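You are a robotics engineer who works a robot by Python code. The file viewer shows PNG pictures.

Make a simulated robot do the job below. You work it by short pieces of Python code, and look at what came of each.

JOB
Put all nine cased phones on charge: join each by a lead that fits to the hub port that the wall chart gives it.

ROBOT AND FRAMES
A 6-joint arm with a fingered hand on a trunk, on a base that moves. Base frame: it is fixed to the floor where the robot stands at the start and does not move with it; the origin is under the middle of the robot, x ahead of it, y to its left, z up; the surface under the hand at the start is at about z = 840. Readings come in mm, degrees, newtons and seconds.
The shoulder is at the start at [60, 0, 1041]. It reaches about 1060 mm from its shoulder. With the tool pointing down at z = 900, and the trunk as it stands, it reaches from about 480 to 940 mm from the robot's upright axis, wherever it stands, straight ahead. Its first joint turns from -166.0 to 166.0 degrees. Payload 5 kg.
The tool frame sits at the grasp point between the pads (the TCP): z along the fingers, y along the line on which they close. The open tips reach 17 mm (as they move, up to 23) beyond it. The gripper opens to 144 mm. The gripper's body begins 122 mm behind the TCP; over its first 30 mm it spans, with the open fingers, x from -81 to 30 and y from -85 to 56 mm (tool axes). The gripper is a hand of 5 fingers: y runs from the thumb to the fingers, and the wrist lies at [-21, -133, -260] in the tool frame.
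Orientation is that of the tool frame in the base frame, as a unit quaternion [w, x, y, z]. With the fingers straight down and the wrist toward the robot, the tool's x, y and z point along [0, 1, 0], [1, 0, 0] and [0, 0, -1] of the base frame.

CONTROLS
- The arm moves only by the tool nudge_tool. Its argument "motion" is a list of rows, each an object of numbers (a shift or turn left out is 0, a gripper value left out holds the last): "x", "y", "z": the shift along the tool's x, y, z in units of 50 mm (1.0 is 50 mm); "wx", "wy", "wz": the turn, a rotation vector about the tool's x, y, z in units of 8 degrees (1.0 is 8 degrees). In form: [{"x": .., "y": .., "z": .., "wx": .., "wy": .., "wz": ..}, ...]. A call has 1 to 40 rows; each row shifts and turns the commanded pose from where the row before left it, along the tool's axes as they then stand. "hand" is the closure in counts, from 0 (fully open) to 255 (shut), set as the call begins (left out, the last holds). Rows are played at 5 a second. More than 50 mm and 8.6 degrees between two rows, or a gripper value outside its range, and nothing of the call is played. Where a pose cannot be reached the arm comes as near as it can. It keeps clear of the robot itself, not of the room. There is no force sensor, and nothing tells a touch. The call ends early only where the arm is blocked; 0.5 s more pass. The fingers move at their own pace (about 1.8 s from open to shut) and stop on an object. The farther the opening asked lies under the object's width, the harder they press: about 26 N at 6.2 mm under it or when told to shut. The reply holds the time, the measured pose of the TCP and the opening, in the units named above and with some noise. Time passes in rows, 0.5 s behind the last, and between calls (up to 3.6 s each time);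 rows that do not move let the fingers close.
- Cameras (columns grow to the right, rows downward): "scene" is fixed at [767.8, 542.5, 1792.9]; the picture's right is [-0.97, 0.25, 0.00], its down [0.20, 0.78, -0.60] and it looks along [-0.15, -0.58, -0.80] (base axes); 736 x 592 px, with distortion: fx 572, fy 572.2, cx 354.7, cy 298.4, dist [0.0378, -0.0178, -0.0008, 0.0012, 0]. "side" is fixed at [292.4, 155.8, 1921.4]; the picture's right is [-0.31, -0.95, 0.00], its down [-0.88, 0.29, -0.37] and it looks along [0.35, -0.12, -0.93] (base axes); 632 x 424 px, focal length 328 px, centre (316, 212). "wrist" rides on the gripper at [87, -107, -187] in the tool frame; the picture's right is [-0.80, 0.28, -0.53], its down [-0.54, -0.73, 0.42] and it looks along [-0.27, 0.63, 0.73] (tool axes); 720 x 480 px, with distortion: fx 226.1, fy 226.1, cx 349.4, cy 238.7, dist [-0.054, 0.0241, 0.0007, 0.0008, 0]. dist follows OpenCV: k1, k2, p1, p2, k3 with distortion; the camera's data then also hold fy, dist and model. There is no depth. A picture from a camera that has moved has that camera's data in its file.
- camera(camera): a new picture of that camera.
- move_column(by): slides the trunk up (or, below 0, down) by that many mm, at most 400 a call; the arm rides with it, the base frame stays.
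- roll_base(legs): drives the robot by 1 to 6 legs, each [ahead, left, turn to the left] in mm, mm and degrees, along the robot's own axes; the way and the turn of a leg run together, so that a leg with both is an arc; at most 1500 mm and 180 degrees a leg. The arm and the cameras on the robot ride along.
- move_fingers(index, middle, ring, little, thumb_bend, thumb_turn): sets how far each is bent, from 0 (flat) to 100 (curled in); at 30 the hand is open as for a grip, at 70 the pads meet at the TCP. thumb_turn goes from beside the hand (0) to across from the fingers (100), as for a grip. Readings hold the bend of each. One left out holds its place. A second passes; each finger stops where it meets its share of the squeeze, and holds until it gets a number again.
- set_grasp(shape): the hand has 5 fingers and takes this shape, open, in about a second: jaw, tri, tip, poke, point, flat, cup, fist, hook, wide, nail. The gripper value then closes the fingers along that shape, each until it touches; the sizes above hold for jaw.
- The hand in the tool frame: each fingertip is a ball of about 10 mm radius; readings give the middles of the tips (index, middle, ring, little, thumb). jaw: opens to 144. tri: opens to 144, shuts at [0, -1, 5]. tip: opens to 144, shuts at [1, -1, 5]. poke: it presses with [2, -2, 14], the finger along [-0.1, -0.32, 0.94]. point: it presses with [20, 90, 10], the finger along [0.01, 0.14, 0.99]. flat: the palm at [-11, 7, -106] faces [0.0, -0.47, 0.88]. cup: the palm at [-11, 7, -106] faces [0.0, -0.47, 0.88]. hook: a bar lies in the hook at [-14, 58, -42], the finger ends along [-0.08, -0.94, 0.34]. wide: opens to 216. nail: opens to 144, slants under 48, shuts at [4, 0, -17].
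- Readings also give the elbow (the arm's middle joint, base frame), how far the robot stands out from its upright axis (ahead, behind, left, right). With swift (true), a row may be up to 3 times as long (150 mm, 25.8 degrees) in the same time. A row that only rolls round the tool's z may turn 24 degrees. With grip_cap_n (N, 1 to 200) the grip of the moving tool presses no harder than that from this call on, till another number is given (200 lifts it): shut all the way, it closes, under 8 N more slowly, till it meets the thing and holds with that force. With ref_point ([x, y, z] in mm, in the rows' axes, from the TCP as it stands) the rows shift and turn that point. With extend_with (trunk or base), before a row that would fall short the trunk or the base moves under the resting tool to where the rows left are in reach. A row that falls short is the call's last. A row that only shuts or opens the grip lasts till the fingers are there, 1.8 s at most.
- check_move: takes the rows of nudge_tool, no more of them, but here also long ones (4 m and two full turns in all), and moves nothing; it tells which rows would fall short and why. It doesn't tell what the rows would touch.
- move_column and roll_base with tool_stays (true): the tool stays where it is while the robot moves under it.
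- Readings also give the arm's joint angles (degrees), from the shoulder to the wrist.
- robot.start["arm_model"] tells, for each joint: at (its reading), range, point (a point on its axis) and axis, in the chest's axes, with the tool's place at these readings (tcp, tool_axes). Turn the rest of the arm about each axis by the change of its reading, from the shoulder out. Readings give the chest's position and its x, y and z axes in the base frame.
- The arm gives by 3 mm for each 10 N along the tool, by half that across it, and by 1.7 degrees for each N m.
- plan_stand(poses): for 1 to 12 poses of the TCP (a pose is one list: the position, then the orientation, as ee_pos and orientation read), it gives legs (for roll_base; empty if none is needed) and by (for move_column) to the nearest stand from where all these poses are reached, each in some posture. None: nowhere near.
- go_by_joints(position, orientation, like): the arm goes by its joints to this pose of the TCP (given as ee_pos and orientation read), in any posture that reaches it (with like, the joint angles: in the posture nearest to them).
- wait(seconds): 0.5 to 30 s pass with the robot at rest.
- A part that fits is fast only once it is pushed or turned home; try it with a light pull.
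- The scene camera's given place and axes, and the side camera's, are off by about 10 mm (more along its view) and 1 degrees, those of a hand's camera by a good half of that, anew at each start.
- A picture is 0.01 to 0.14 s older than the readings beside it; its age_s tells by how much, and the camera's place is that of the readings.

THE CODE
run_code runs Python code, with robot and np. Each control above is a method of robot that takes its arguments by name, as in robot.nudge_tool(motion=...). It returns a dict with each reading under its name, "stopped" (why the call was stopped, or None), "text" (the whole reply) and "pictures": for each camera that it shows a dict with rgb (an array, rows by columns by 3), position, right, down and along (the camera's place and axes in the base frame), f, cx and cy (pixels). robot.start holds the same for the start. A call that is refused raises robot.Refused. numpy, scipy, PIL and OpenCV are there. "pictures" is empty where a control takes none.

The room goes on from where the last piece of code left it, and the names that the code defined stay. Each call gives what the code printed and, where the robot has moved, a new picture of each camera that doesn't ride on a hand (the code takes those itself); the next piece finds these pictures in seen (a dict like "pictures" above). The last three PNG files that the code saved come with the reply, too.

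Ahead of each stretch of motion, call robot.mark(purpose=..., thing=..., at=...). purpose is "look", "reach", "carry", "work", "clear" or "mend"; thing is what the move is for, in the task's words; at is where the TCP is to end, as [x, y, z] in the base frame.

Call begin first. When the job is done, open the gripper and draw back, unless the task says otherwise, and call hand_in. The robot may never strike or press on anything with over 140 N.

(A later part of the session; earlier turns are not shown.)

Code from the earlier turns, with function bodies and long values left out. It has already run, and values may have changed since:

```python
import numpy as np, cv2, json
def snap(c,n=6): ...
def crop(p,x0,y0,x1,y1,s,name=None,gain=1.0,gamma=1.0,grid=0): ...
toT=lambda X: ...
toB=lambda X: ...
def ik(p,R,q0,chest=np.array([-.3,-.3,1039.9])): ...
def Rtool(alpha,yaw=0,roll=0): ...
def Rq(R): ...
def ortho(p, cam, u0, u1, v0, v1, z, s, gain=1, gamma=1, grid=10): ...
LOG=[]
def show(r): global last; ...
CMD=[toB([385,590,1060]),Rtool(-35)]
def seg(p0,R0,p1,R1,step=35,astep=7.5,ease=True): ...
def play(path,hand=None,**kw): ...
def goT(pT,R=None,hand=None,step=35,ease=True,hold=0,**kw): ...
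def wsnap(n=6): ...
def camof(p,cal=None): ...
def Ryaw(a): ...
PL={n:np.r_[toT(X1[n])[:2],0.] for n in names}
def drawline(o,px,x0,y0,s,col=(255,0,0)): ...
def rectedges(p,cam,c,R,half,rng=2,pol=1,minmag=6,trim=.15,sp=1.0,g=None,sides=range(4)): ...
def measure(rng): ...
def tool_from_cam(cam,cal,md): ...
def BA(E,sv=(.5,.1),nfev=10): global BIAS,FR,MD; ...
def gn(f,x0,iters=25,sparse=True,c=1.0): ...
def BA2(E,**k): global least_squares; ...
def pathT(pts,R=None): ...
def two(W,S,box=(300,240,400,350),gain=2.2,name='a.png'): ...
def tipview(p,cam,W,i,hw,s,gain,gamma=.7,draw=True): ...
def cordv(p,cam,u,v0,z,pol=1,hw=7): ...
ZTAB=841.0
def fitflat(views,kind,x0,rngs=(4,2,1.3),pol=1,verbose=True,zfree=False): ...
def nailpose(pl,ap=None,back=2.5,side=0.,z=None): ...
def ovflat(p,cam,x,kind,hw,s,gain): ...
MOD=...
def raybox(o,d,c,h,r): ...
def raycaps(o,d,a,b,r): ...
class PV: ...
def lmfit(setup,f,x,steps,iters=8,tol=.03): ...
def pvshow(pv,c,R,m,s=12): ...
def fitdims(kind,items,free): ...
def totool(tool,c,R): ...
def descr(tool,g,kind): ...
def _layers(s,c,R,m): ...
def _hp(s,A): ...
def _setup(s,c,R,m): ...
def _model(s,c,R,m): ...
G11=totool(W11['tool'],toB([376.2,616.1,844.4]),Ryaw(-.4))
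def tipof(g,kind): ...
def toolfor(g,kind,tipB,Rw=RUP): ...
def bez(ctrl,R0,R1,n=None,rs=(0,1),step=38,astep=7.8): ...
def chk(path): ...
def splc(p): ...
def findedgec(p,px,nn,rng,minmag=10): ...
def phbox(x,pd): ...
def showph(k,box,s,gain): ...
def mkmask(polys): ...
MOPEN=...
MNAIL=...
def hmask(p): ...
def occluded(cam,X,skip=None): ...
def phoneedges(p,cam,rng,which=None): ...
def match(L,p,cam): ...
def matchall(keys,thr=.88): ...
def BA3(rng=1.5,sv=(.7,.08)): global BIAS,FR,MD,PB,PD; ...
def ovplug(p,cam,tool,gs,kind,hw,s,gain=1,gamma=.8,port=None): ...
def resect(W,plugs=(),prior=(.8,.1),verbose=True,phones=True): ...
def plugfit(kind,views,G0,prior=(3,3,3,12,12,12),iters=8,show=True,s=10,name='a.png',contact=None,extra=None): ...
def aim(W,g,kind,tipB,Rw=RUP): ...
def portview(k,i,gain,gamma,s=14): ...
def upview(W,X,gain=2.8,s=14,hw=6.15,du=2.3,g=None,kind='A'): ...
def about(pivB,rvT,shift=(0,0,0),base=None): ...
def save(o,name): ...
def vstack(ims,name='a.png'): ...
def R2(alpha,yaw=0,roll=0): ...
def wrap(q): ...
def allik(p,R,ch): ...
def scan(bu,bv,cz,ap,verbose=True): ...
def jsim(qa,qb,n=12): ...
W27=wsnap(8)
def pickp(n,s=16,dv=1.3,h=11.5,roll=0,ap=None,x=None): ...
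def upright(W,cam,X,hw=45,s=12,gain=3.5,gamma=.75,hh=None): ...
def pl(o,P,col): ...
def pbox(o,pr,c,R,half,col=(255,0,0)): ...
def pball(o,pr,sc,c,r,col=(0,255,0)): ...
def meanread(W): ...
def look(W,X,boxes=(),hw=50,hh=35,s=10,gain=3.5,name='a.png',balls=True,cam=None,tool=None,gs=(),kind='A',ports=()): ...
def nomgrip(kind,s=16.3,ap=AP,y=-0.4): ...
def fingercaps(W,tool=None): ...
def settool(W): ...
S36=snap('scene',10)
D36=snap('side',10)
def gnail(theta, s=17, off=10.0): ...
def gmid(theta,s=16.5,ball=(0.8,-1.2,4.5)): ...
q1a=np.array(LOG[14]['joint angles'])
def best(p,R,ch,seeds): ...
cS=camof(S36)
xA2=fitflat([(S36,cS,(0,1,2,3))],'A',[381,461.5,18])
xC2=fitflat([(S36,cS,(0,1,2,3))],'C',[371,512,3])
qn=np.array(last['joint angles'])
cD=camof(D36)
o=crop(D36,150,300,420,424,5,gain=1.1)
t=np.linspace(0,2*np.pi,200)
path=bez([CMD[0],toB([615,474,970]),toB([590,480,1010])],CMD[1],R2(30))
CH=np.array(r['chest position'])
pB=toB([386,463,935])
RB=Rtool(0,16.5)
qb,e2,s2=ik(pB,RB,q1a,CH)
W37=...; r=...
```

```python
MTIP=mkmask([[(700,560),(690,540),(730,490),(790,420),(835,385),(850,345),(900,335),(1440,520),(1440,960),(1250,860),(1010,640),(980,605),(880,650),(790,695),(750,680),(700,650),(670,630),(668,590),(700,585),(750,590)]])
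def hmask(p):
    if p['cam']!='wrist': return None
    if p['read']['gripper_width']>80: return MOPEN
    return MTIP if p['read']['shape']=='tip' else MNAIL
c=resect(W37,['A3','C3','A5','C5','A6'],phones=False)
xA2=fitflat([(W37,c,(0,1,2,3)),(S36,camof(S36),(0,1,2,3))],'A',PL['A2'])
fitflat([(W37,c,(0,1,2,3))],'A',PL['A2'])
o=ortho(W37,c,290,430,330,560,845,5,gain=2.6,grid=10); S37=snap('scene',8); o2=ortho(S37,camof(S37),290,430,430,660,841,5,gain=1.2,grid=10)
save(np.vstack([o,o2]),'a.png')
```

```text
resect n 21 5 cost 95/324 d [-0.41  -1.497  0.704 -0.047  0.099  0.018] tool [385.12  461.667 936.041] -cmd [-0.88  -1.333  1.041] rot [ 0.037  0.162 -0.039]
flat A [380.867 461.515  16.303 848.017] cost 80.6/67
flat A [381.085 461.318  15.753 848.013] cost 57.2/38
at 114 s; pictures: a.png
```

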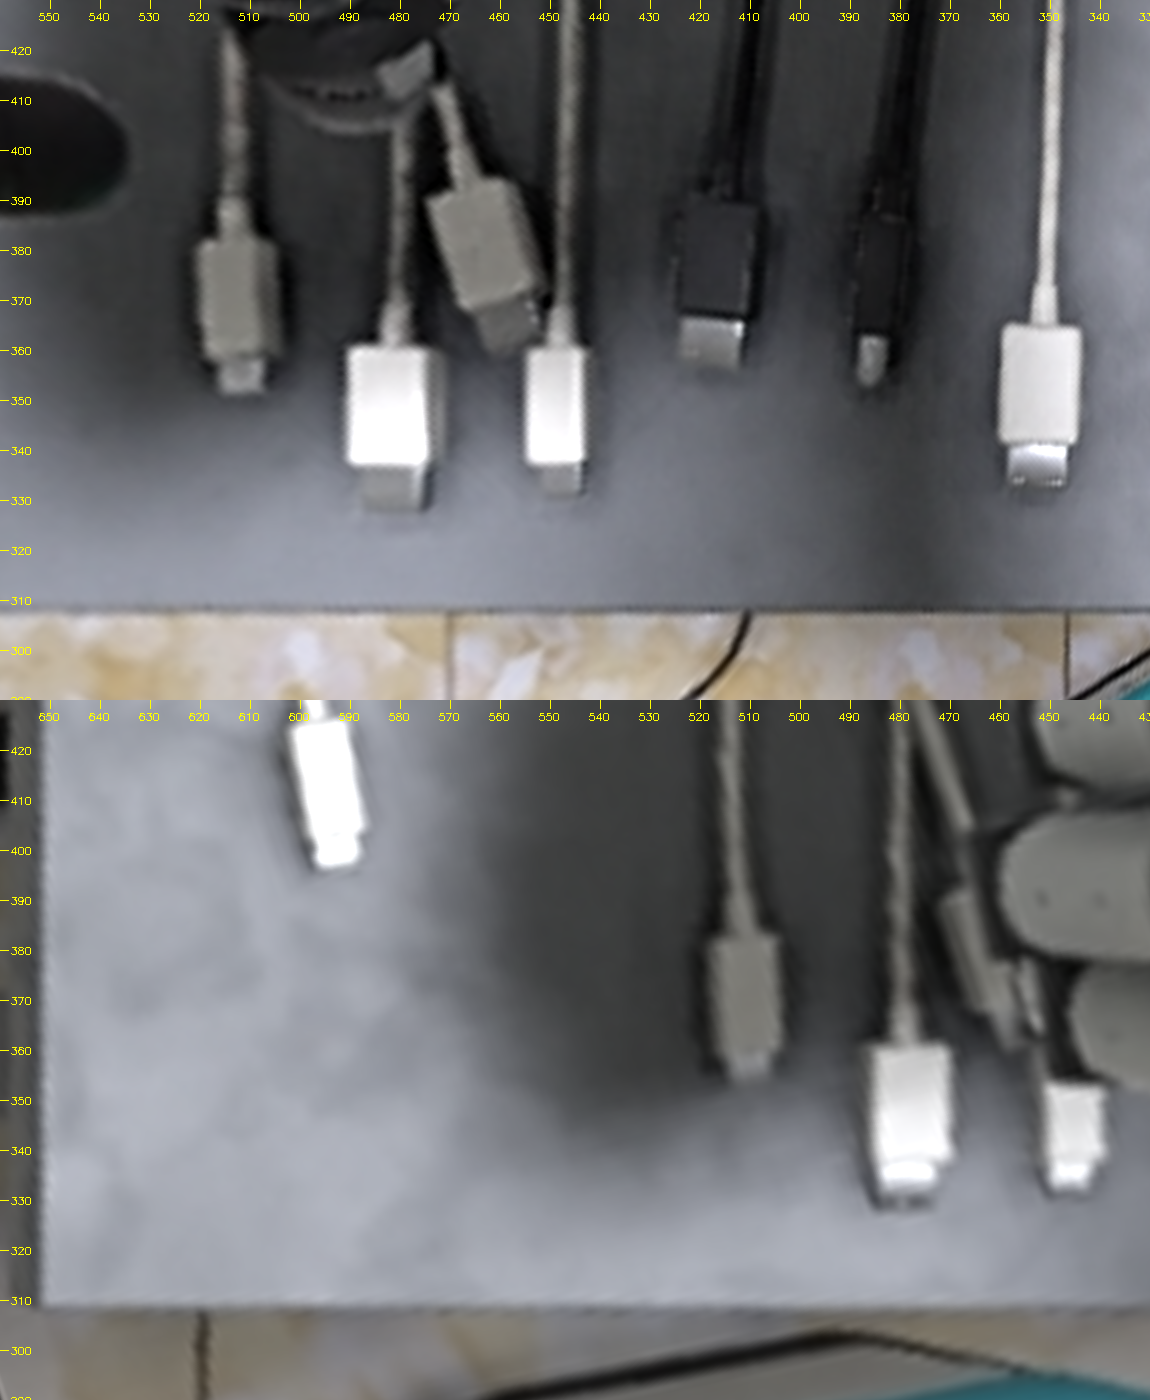

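```python
PL['A2']=xA2[:3].copy(); UEDGE=308.0
OFF1=np.array([-.9,-1.3,1.0])
BALL=np.array([0.5,-1.0,4.8])
def pick1(x,s=14,h=9.5,al=15,dv=0):
    R=Rtool(al,x[2]); b=toB([x[0],x[1],ZTAB+h])+Ryaw(x[2])@np.array([s-12,dv,0])
    return b-R@BALL-toB(OFF1),R
p1,R1=pick1(PL['A2'],s=14.5)
path=bez([CMD[0],p1+[0,0,45],p1+[0,0,12]],CMD[1],R1)+seg(p1+[0,0,12],R1,p1,R1,step=7); chk(path)
r=play(path,hand=205)
W38=wsnap(5); i1=look(W38,None,['A2'],name=None,hw=45,hh=30,s=9)
r=play([tuple(CMD)]*2,hand=255,grip_cap_n=3)
W39=wsnap(5); i2=look(W39,None,['A2'],name=None,hw=45,hh=30,s=9)
save(np.hstack([i1,i2]),'a.png')
```

```text
rows 5 max joint step 20 smin 0.31 [  19.   15.  122. -113.  -60.   42.] [  20.   17.  129. -102.  -50.   65.] cam z min 1012
t 115.7 T [382.235 464.5   858.2  ] alpha 14.4 y [-0.283  0.959 -0.001] w 26.4 stop None q [19.4, 16.5, 0.0, 128.5, -103.0, -49.9, 43.0] chest [50.3, 202.8, 1100.7]
   n 5 cmd [383.156 464.263 854.266] meas-cmd [-0.921  0.237  3.934] rot [-0.039  0.001  0.108] tips [0.3, 24.3, 6.0] [-0.6, -24.4, 4.1]
t 116.6 T [383.48  466.258 859.4  ] alpha 14.4 y [-0.288  0.958  0.009] w 3.4 stop None q [19.6, 16.5, 0.0, 128.5, -102.3, -50.6, 42.7] chest [50.4, 203.1, 1100.5]
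   n 2 cmd [383.156 464.263 854.266] meas-cmd [0.324 1.995 5.134] rot [0.545 0.019 0.411] tips [-0.2, 19.1, 8.0] [-0.2, -15.6, 5.5]
at 117 s; pictures: scene, side, a.png
```

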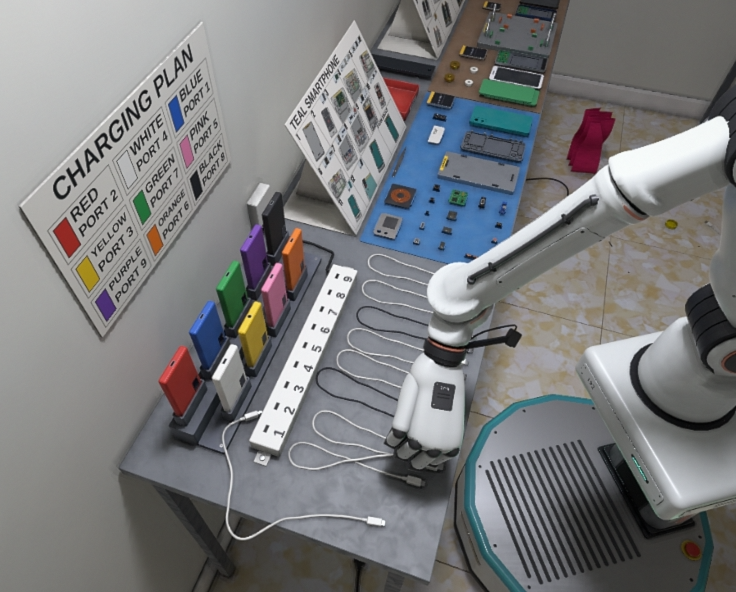

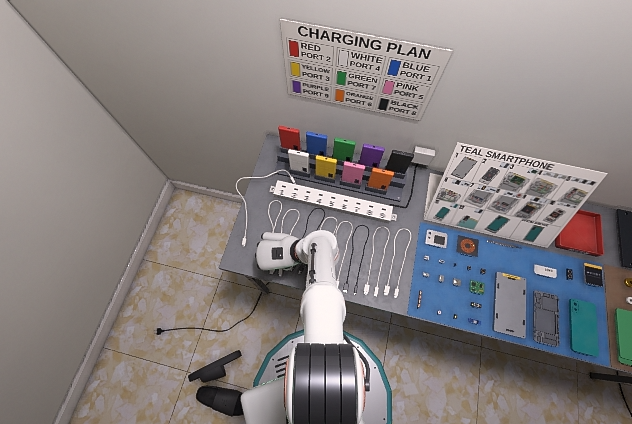

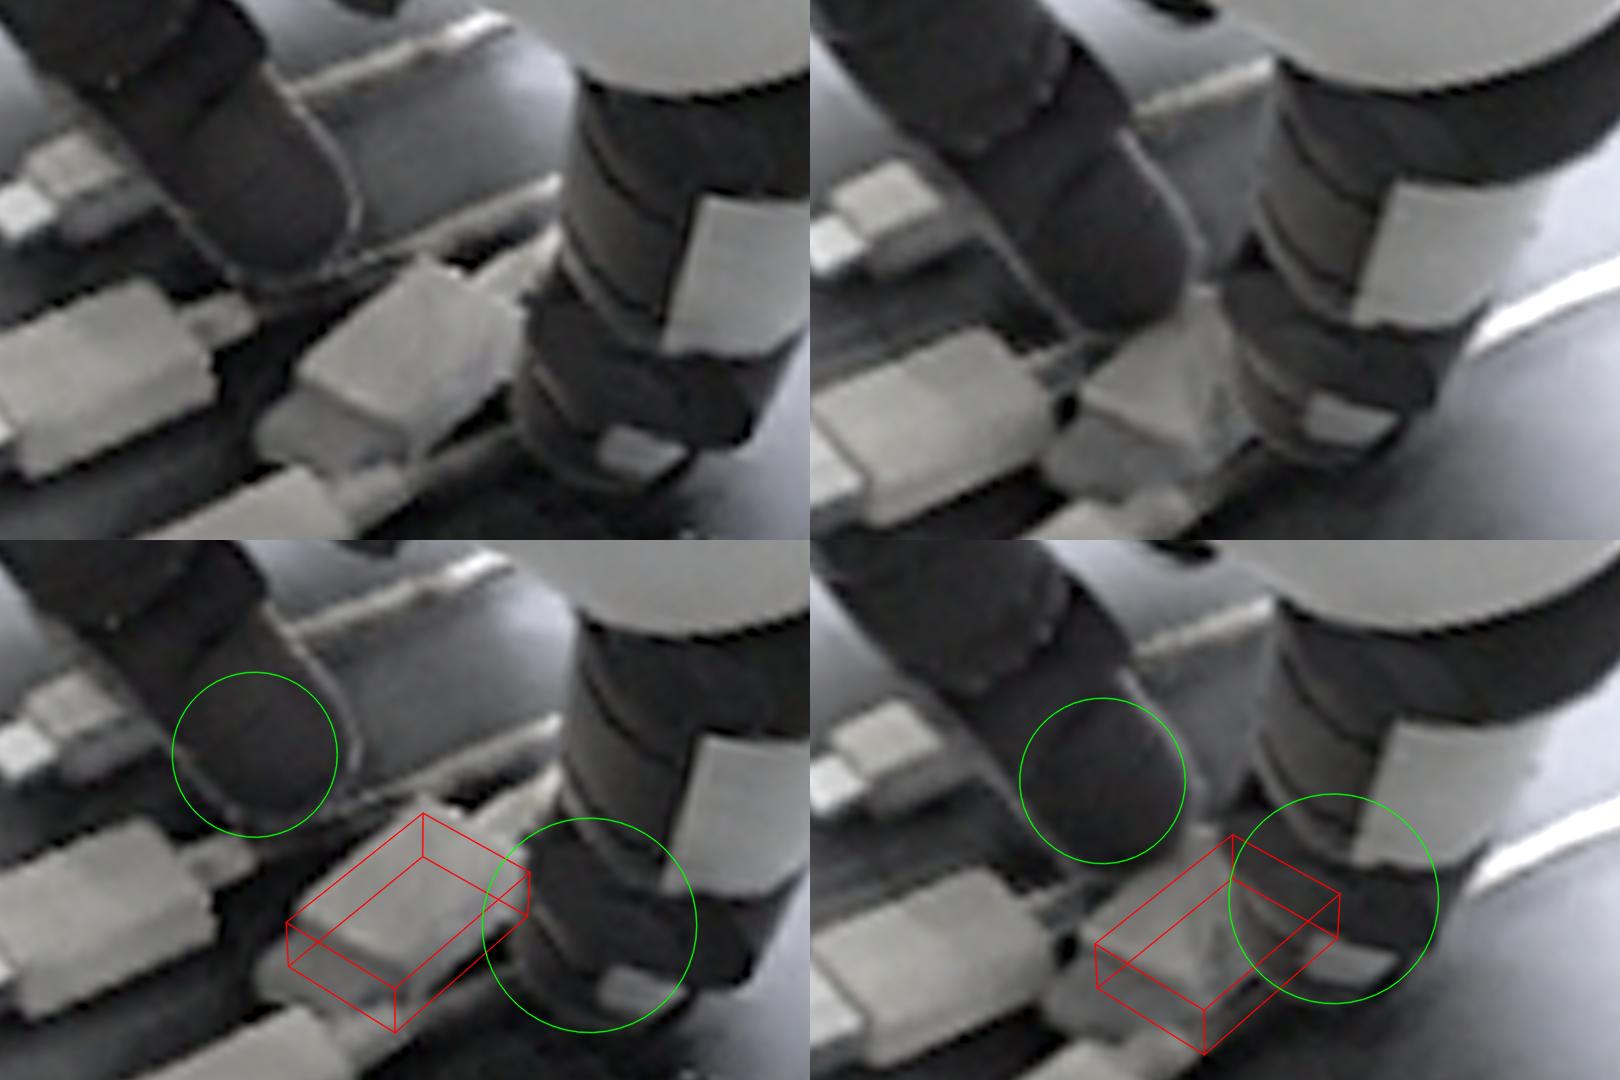

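```python
r=goT(toT(CMD[0])+[0,0,13],step=5)
W40=wsnap(2); i1=look(W40,None,['A2'],hw=45,hh=30,s=9)
```

```text
t 118.3 T [382.778 463.661 866.7  ] alpha 14.3 y [-0.288  0.958 -0.002] w 0.1 stop None q [19.4, 15.1, 0.0, 128.5, -104.3, -50.8, 45.3] chest [50.8, 202.7, 1100.4]
   n 4 cmd [383.156 464.263 867.266] meas-cmd [-0.378 -0.603 -0.566] rot [-0.133  0.099  0.459] tips [2.0, 7.2, 6.4] [-0.2, -10.0, 3.8]
at 118 s; pictures: scene, side, a.png
```

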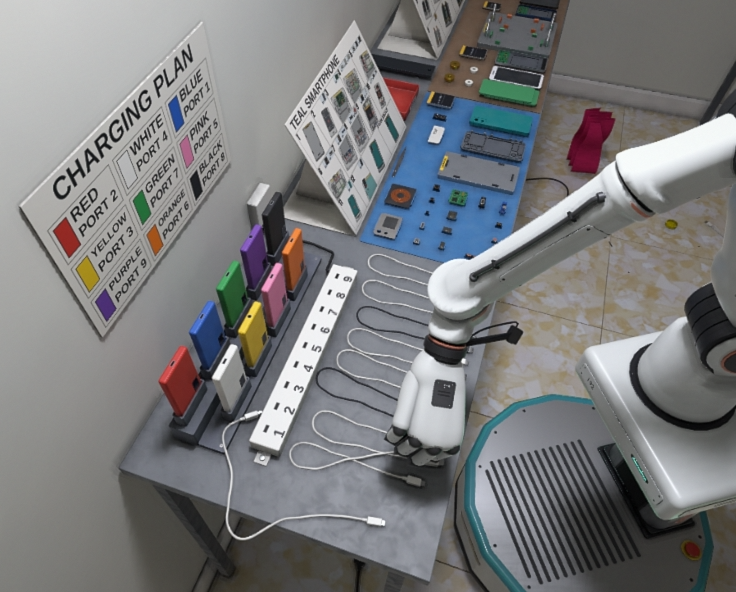

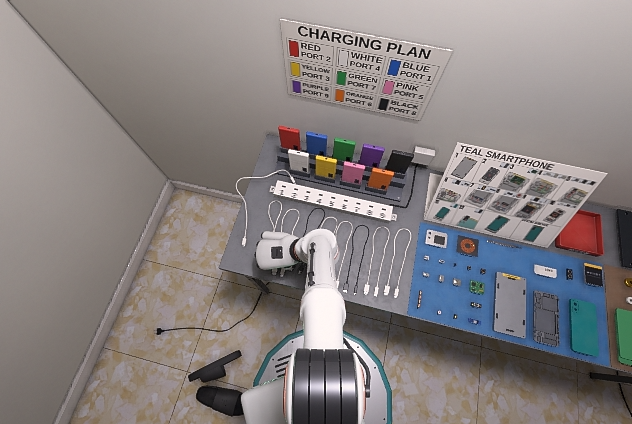

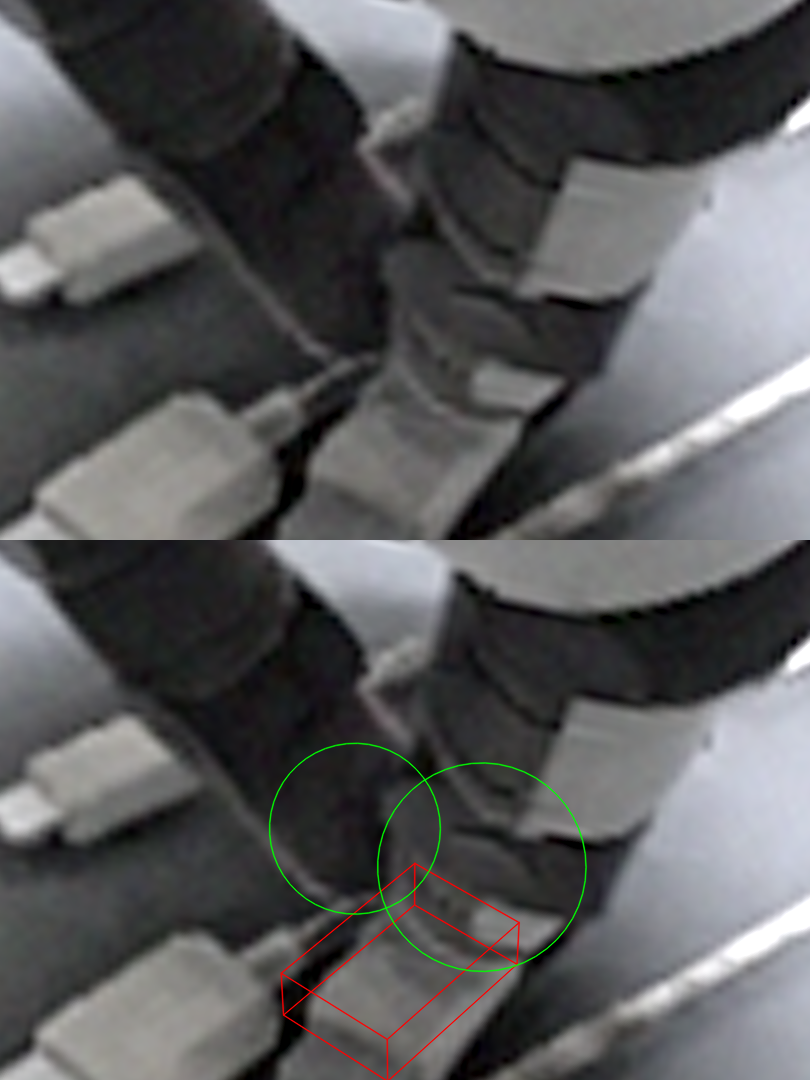

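```python
r=goT(toT(CMD[0])+[0,0,22],Rtool(0,16.3))
r=show(robot.set_grasp(shape='nail')); LOG[-1]['cmd']=(CMD[0].copy(),CMD[1].copy())
W41=wsnap(8); c=resect(W41,['A5','C5'],phones=False)
xA2=fitflat([(W41,c,(0,1,2,3))],'A',PL['A2']+[0,-3,0],rngs=(5,3,2,1.3))
o=ortho(W41,c,320,430,400,540,845,8,gain=3,grid=10); save(o,'a.png'); save(ovflat(W41,c,xA2,'A',30,10,3),'b.png')
```

```text
t 119.2 T [383.525 465.453 889.2  ] alpha -0.0 y [-0.281  0.96  -0.004] w 0.1 stop None q [19.0, 20.4, 0.0, 115.7, -115.9, -65.6, 74.6] chest [50.4, 202.6, 1100.6]
   n 3 cmd [383.156 464.263 889.266] meas-cmd [ 0.368  1.19  -0.066] rot [-0.256  0.009  0.037] tips [2.0, 7.2, 6.4] [-0.2, -10.0, 3.8]
t 120.1 T [383.218 465.374 889.   ] alpha -0.0 y [-0.281  0.96  -0.004] w 131.1 stop None q [19.0, 20.4, 0.0, 115.8, -115.8, -65.4, 74.4] chest [50.2, 202.6, 1100.6]
resect n 20 2 cost 37/190 d [-0.443 -1.511 -0.898 -0.048  0.016  0.025] tool [382.268 462.753 889.262] -cmd [-0.889 -1.51  -0.004] rot [-0.211 -0.151 -0.133]
flat A [379.78  456.825  24.81  848.016] cost 54.0/39
at 122 s; pictures: scene, side, a.png, b.png
```

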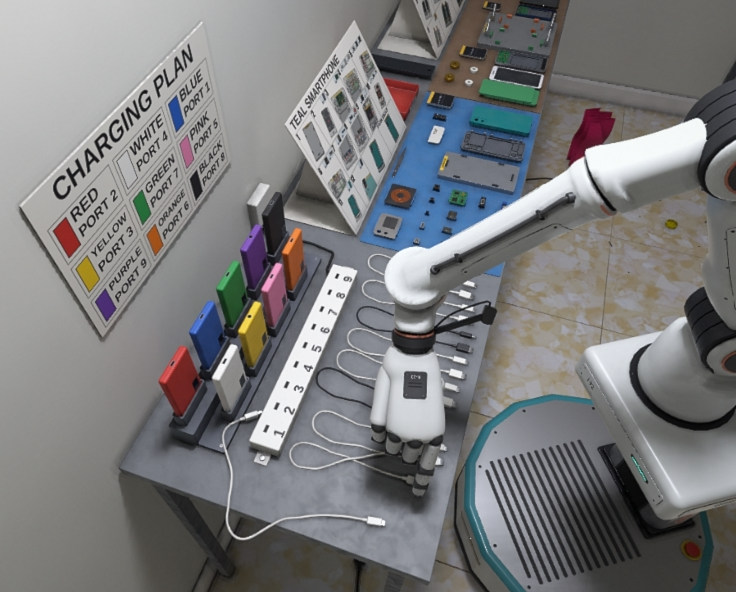

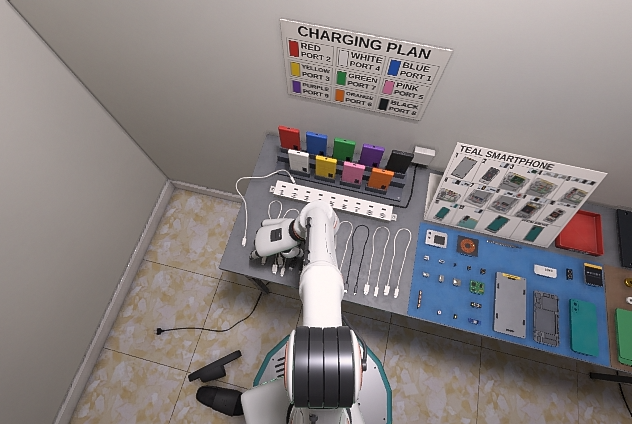

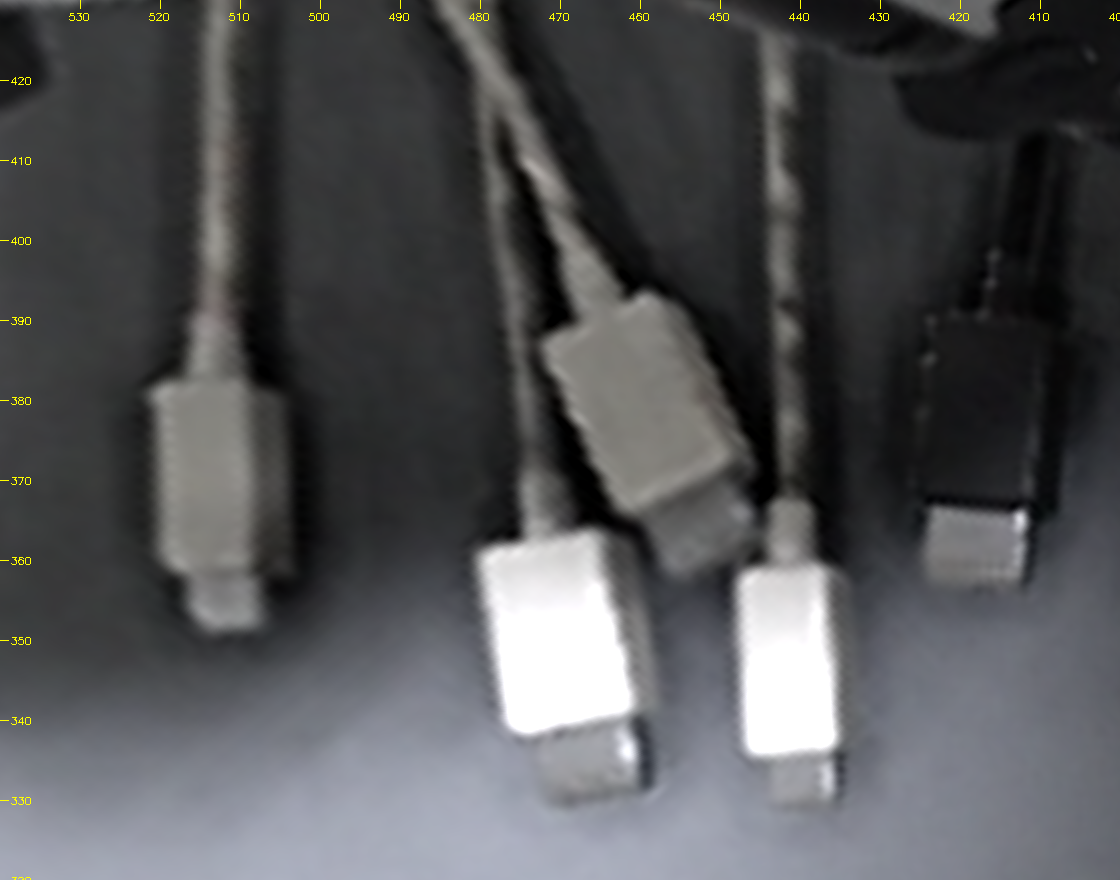

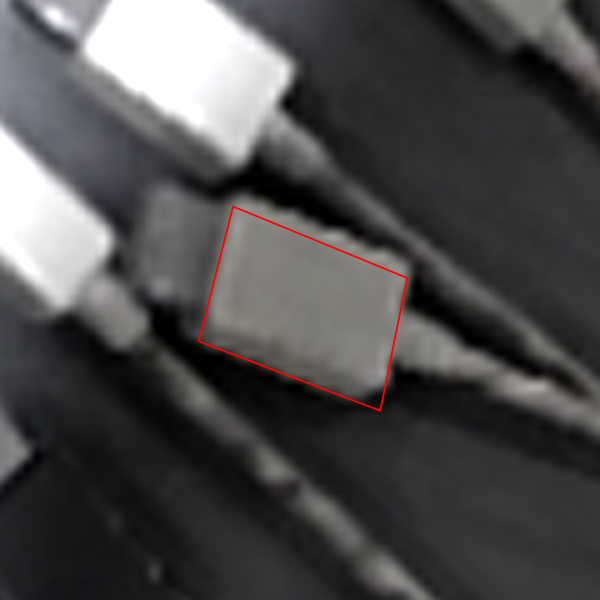

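```python
def lyfit(kind,views,x0,show=True,name='b.png',iters=8):
    """plug lying flat: views=[(picture,cam)], x0=(u,v,yaw)"""
    m=MOD[kind]; zc=ZTAB+m[2]; P=lambda x:(toB([x[0],x[1],zc]),Ryaw(x[2]))
    pv=[PV(p,c,*P(x0),m) for p,c in views]
    def su(x):
        for v in pv: v.setup(*P(x),m)
    x,sd,cost=lmfit(su,lambda x:np.concatenate([v.res(*P(x),m) for v in pv]),x0[:3],[.2,.2,1],iters)
    su(x); print('lyfit',kind,x,'sd',sd,'cost %.2f'%cost)
    if show: vstack([pvshow(v,*P(x),m,10) for v in pv],name)
    return x
xA2=lyfit('A',[(W41,W41['camr'])],np.array([378,459,26.]))
PL['A3']=lyfit('A',[(W41,W41['camr'])],np.array([350,468.5,9.]),show=False); PL['C3']=lyfit('C',[(W41,W41['camr'])],np.array([347,440.5,2.]),show=False)
PL['A2']=xA2
print(G11[0],G11[1])
OFF1=np.array([-.9,-1.4,0.4]); NAILB=np.array([4,-2.2,-16.5])
def pickn(x,s=14,h=12.5,al=0,dv=0):
    R=Rtool(al,x[2]); b=toB([x[0],x[1],ZTAB+h])+Ryaw(x[2])@np.array([s-12,dv,0])
    return b-R@NAILB-toB(OFF1),R
p1,R1=pickn(PL['A2'],s=18,h=25)
path=seg(CMD[0],CMD[1],p1+[0,0,25],R1,step=6)+seg(p1+[0,0,25],R1,p1,R1,step=7); chk(path)
r=play(path,hand=226)
W42=wsnap(6); i1=look(W42,None,['A2'],hw=45,hh=35,s=10)
```

```text
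lyfit A [378.821 458.757  25.239] sd [0.03  0.025 0.13 ] cost 2.12
lyfit A [350.709 469.079  11.632] sd [0.021 0.02  0.119] cost 1.62
lyfit C [347.277 440.664   3.874] sd [0.024 0.015 0.113] cost 1.42
[ 1.946 -2.113 -5.127] [[-0.868 -0.007  0.497]
 [-0.009  1.    -0.001]
 [-0.497 -0.005 -0.868]]
   rows 9 max joint step 1 smin 0.39 [  18.   21.  111. -117.  -70.   68.] [  19.   28.  115. -116.  -67.   74.] cam z min 1036
t 126.1 T [387.495 465.758 849.4  ] alpha -0.1 y [-0.424  0.906  0.002] w 20.9 stop None q [18.3, 27.9, 0.0, 111.4, -116.9, -67.9, 67.8] chest [50.3, 202.6, 1100.6]
   n 9 cmd [387.828 466.411 849.1  ] meas-cmd [-0.333 -0.653  0.3  ] rot [ 0.1    0.056 -0.146] tips [3.8, 18.0, -16.6] [3.2, -25.9, -18.5]
at 126 s; pictures: scene, side, b.png, a.png
```

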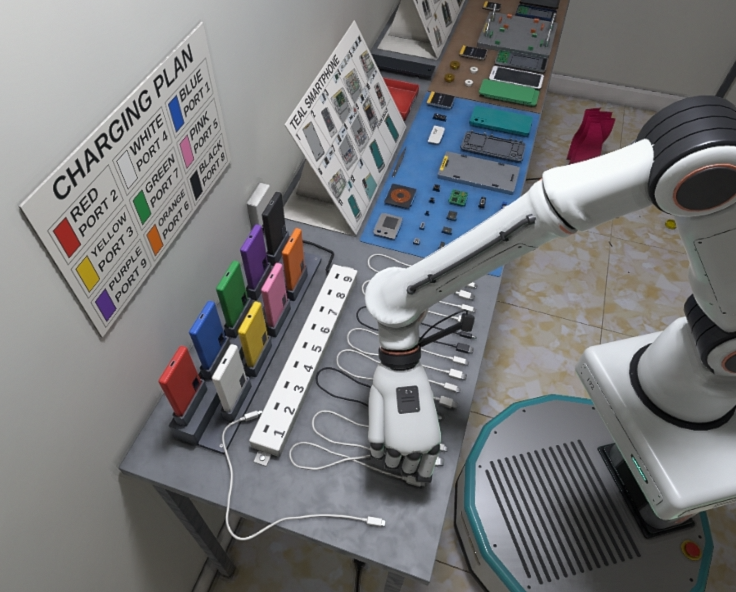

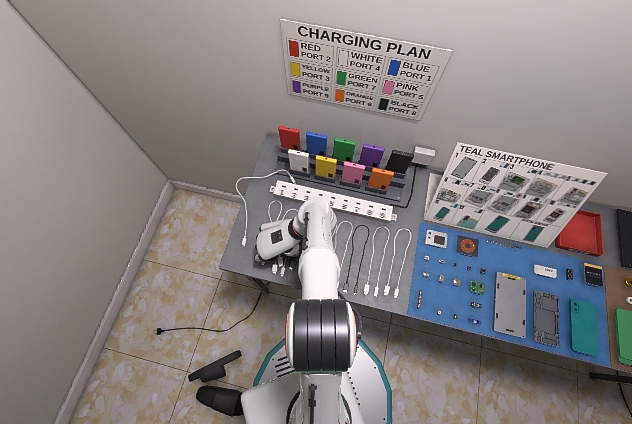

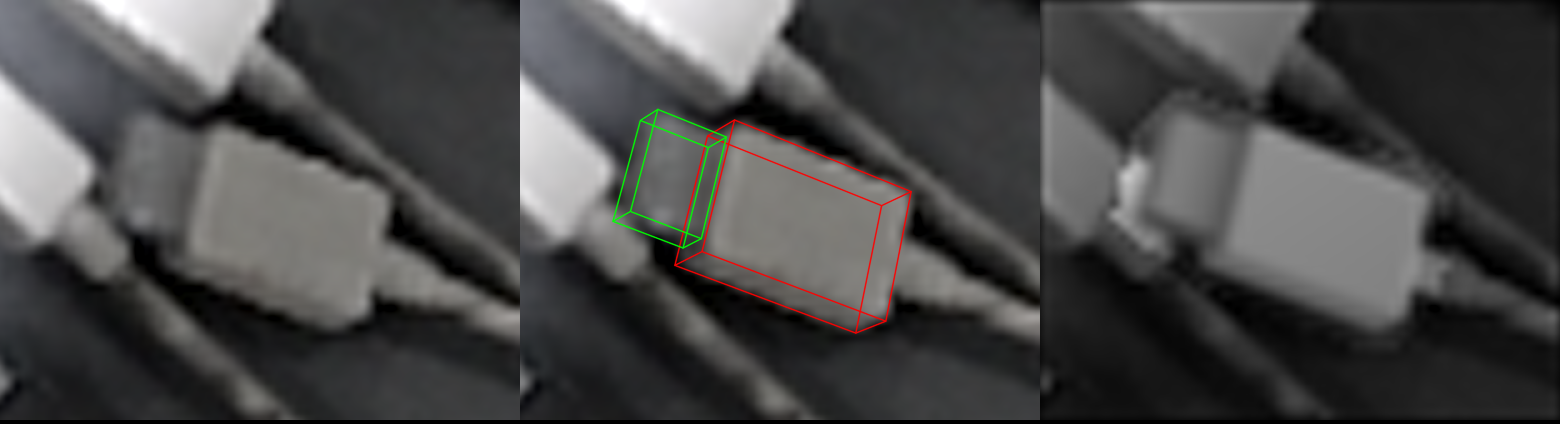

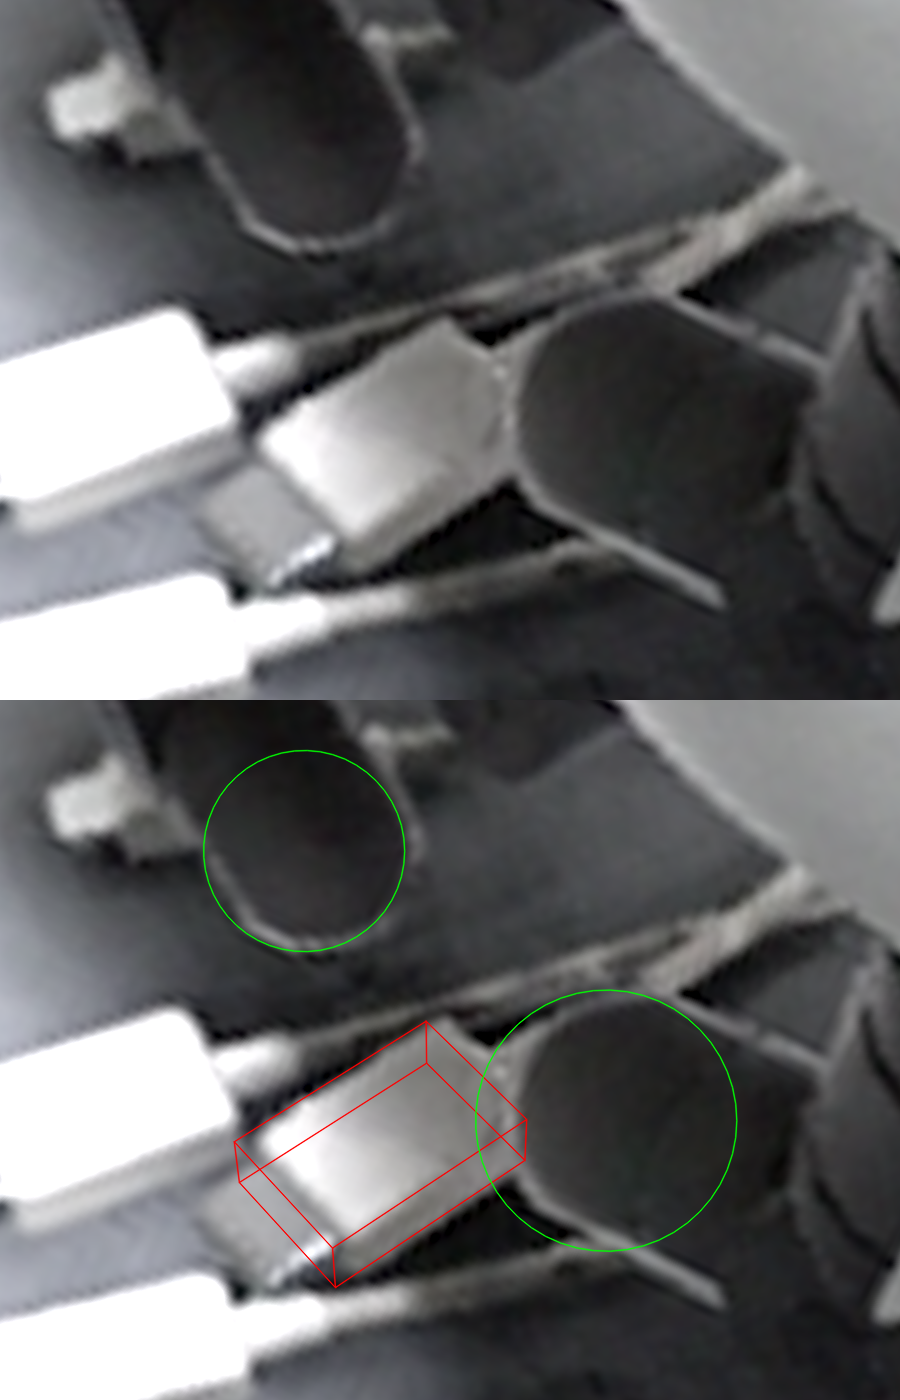

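```python
NAILB=np.array([4,-3.6,-17.0])
p1,R1=pickn(PL['A2'],s=17.5,h=11.0)
path=[tuple(CMD)]+seg(CMD[0],CMD[1],p1,R1,step=6)
r=play(path,hand=237)
W43=wsnap(4); i1=look(W43,None,['A2'],hw=40,hh=30,s=10,name=None)
r=play([tuple(CMD)]*2,hand=255,grip_cap_n=5)
W44=wsnap(4); i2=look(W44,None,['A2'],hw=40,hh=30,s=10,name=None); save(np.hstack([i1,i2]),'a.png')
```

```text
t 128.0 T [388.315 466.884 838.2  ] alpha 0.1 y [-0.424  0.906  0.   ] w 12.4 stop None q [18.2, 29.0, 0.0, 111.5, -116.7, -66.6, 66.3] chest [49.9, 203.2, 1100.6]
   n 5 cmd [386.779 467.464 834.6  ] meas-cmd [ 1.536 -0.58   3.6  ] rot [ 0.056 -0.1   -0.146] tips [4.6, 16.6, -15.5] [3.2, -15.4, -19.4]
t 129.3 T [386.36  467.882 840.   ] alpha 0.1 y [-0.424  0.906  0.   ] w 5.8 stop None q [18.1, 29.0, 0.0, 111.5, -116.8, -66.6, 66.5] chest [50.0, 203.5, 1100.5]
   n 2 cmd [386.779 467.464 834.6  ] meas-cmd [-0.419  0.418  5.4  ] rot [ 0.056 -0.1   -0.146] tips [5.1, 10.8, -15.5] [2.9, -14.4, -20.1]
at 129 s; pictures: scene, side, a.png
```

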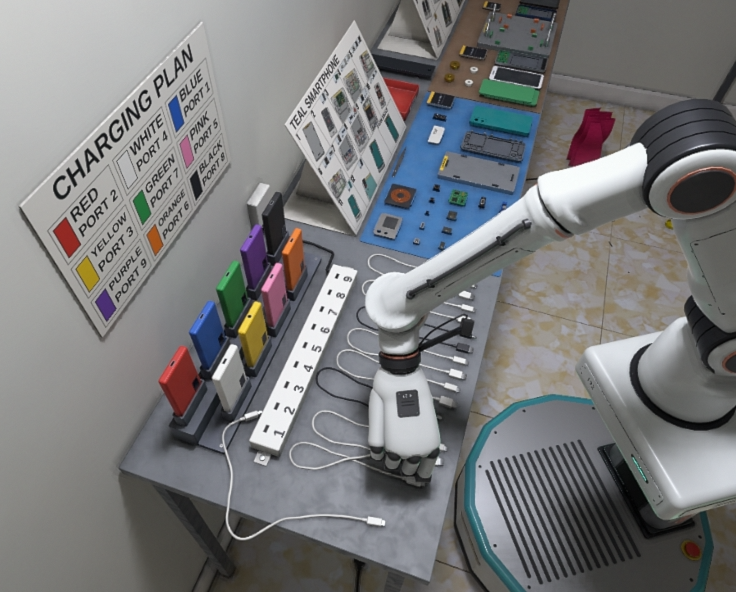

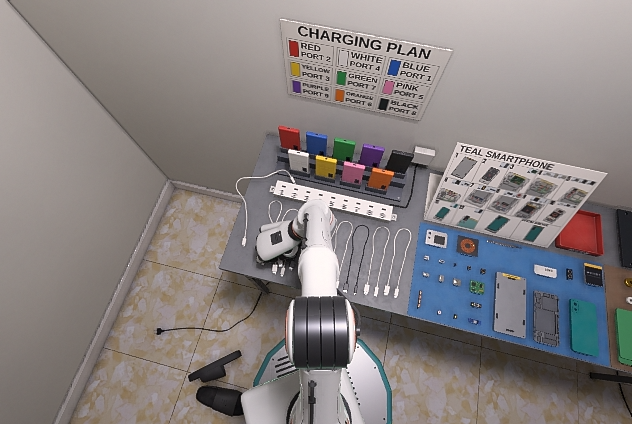

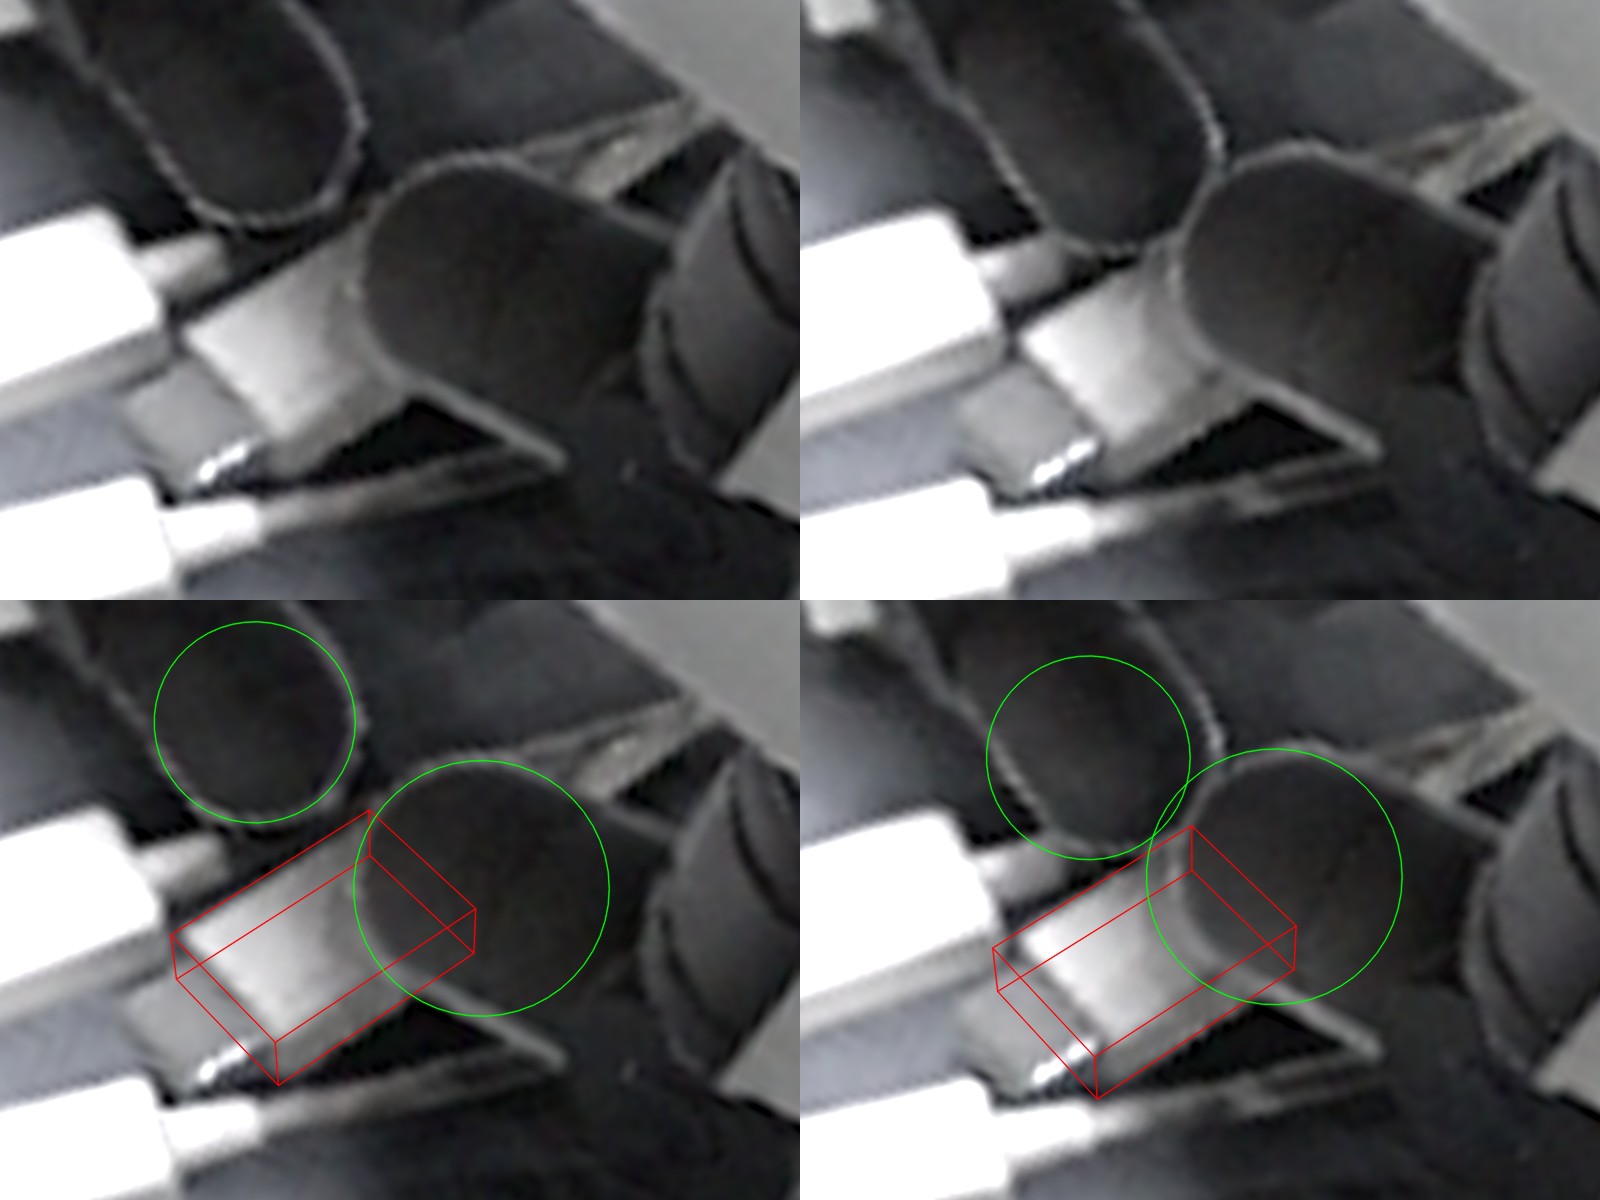

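```python
p0=CMD[0].copy()
r=goT(toT(p0)+[0,0,8],step=8)
r=play([tuple(CMD)]*2,hand=224)
W45=wsnap(4); i1=look(W45,None,['A2'],hw=40,hh=30,s=10)
```

```text
t 130.2 T [386.246 467.69  843.3  ] alpha -0.1 y [-0.424  0.906  0.002] w 1.1 stop None q [18.2, 28.5, 0.0, 111.6, -116.8, -67.1, 66.9] chest [50.4, 203.4, 1100.3]
   n 2 cmd [386.779 467.464 842.6  ] meas-cmd [-0.533  0.225  0.7  ] rot [ 0.1    0.056 -0.146] tips [5.0, 7.8, -16.9] [2.8, -13.2, -19.2]
t 131.1 T [386.054 467.803 843.2  ] alpha -0.1 y [-0.424  0.906  0.002] w 18.7 stop None q [18.2, 28.6, 0.0, 111.6, -116.7, -67.1, 66.9] chest [50.4, 203.4, 1100.4]
   n 2 cmd [386.779 467.464 842.6  ] meas-cmd [-0.725  0.339  0.6  ] rot [ 0.1    0.056 -0.146] tips [3.4, 20.7, -16.1] [2.2, -21.0, -17.7]
at 131 s; pictures: scene, side, a.png
```

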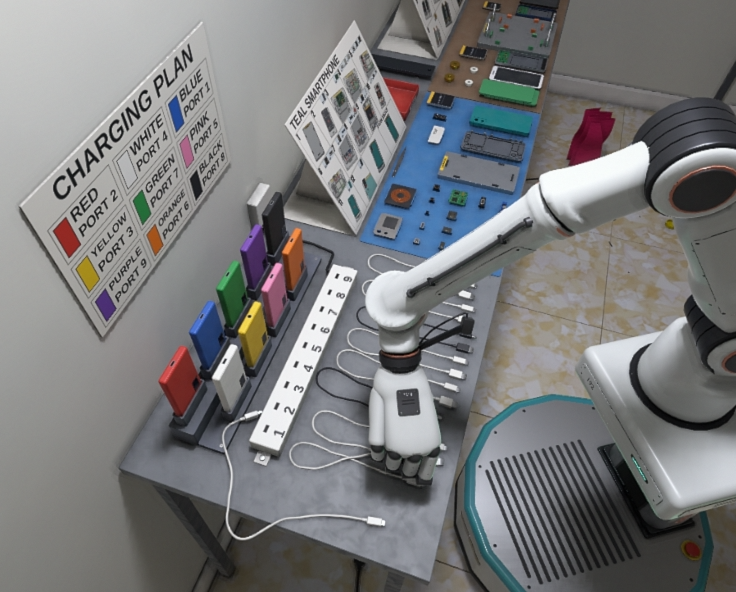

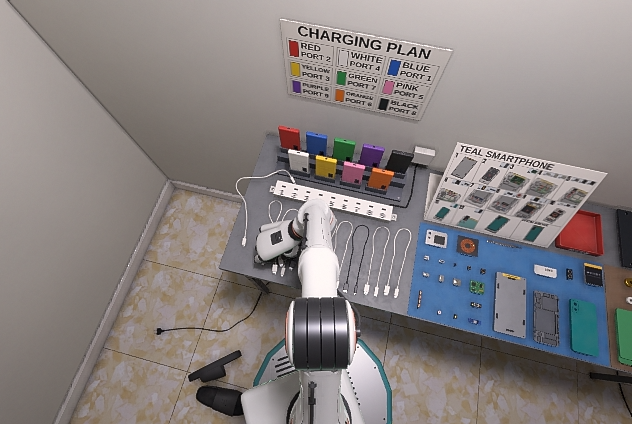

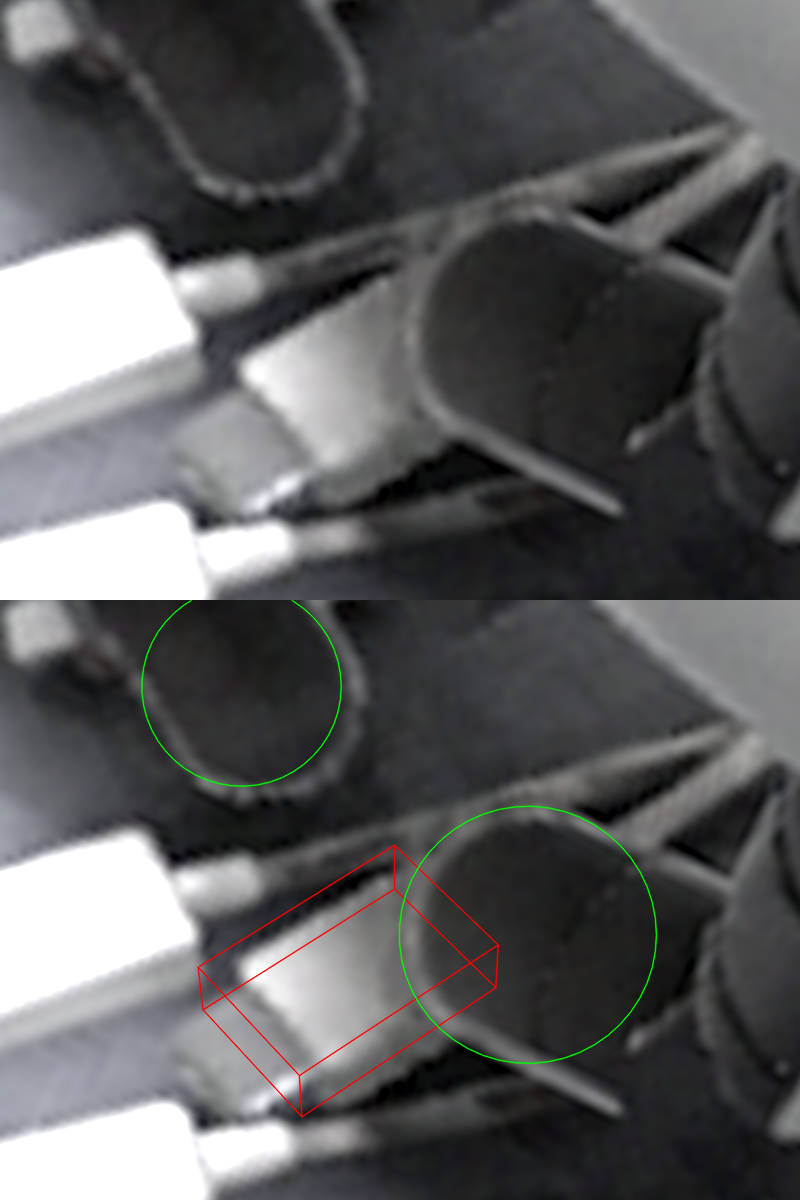

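```python
def fingercaps(W,tool=None):
    pt,R=tool or W['tool']; ft=np.array(W['read']['fingertips']); T_=lambda x:pt+R@np.array(x,float)
    if W['read']['shape']=='nail':
        i=np.array([4.2,ft[0][1],-16.]); t=np.array([3.2,ft[4][1],-17.8])
        return [(T_(i),T_(i+[0,28,-11]),9.0),(T_(t),T_(t+[0,-30,-13]),10.6)]
    i=np.array([1.2,ft[0][1],5.5]); t=np.array([-.2,ft[4][1],4.3])
    return [(T_(i),T_(i+[2,8,-22]),8.6),(T_(t),T_(t+[0,-7,-20]),10.4),(T_(t+[0,-7,-20]),T_(t+[0,-20,-55]),12.3)]
def lyfit(kind,views,x0,show=True,name='b.png',iters=8):
    m=MOD[kind]; zc=ZTAB+m[2]; P=lambda x:(toB([x[0],x[1],zc]),Ryaw(x[2]))
    pv=[PV(p,c,*P(x0),m,caps=fingercaps(p) if (p['cam']=='wrist' and p['read']['gripper_width']<60) else ()) for p,c in views]
    def su(x):
        for v in pv: v.setup(*P(x),m)
    x,sd,cost=lmfit(su,lambda x:np.concatenate([v.res(*P(x),m) for v in pv]),x0[:3],[.2,.2,1],iters)
    su(x); print('lyfit',kind,x,'sd',sd,'cost %.2f'%cost)
    if show: vstack([pvshow(v,*P(x),m,10) for v in pv],name)
    return x
c=resect(W45,['A5','C5'],phones=False)
x=lyfit('A',[(W45,c)],PL['A2']+[0,-2,0])
pt,R=W45['tool']; print('plug centre in tool',R.T@(toB([x[0],x[1],844.5])-pt))
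i1=look(W45,None,[],hw=40,hh=30,s=10,cam=c,tool=W45['tool'],gs=[totool(W45['tool'],toB([x[0],x[1],844.5]),Ryaw(x[2]))])
```

```text
resect n 15 2 cost 48/207 d [-1.252 -0.842 -0.642  0.007 -0.017  0.024] tool [385.713 466.072 843.036] -cmd [-1.066 -1.392  0.436] rot [ 0.045  0.033 -0.125]
lyfit A [380.494 457.035  22.787] sd [0.032 0.03  0.182] cost 2.29
plug centre in tool [ 8.561 -5.966 -1.468]
at 131 s; pictures: b.png, a.png
```

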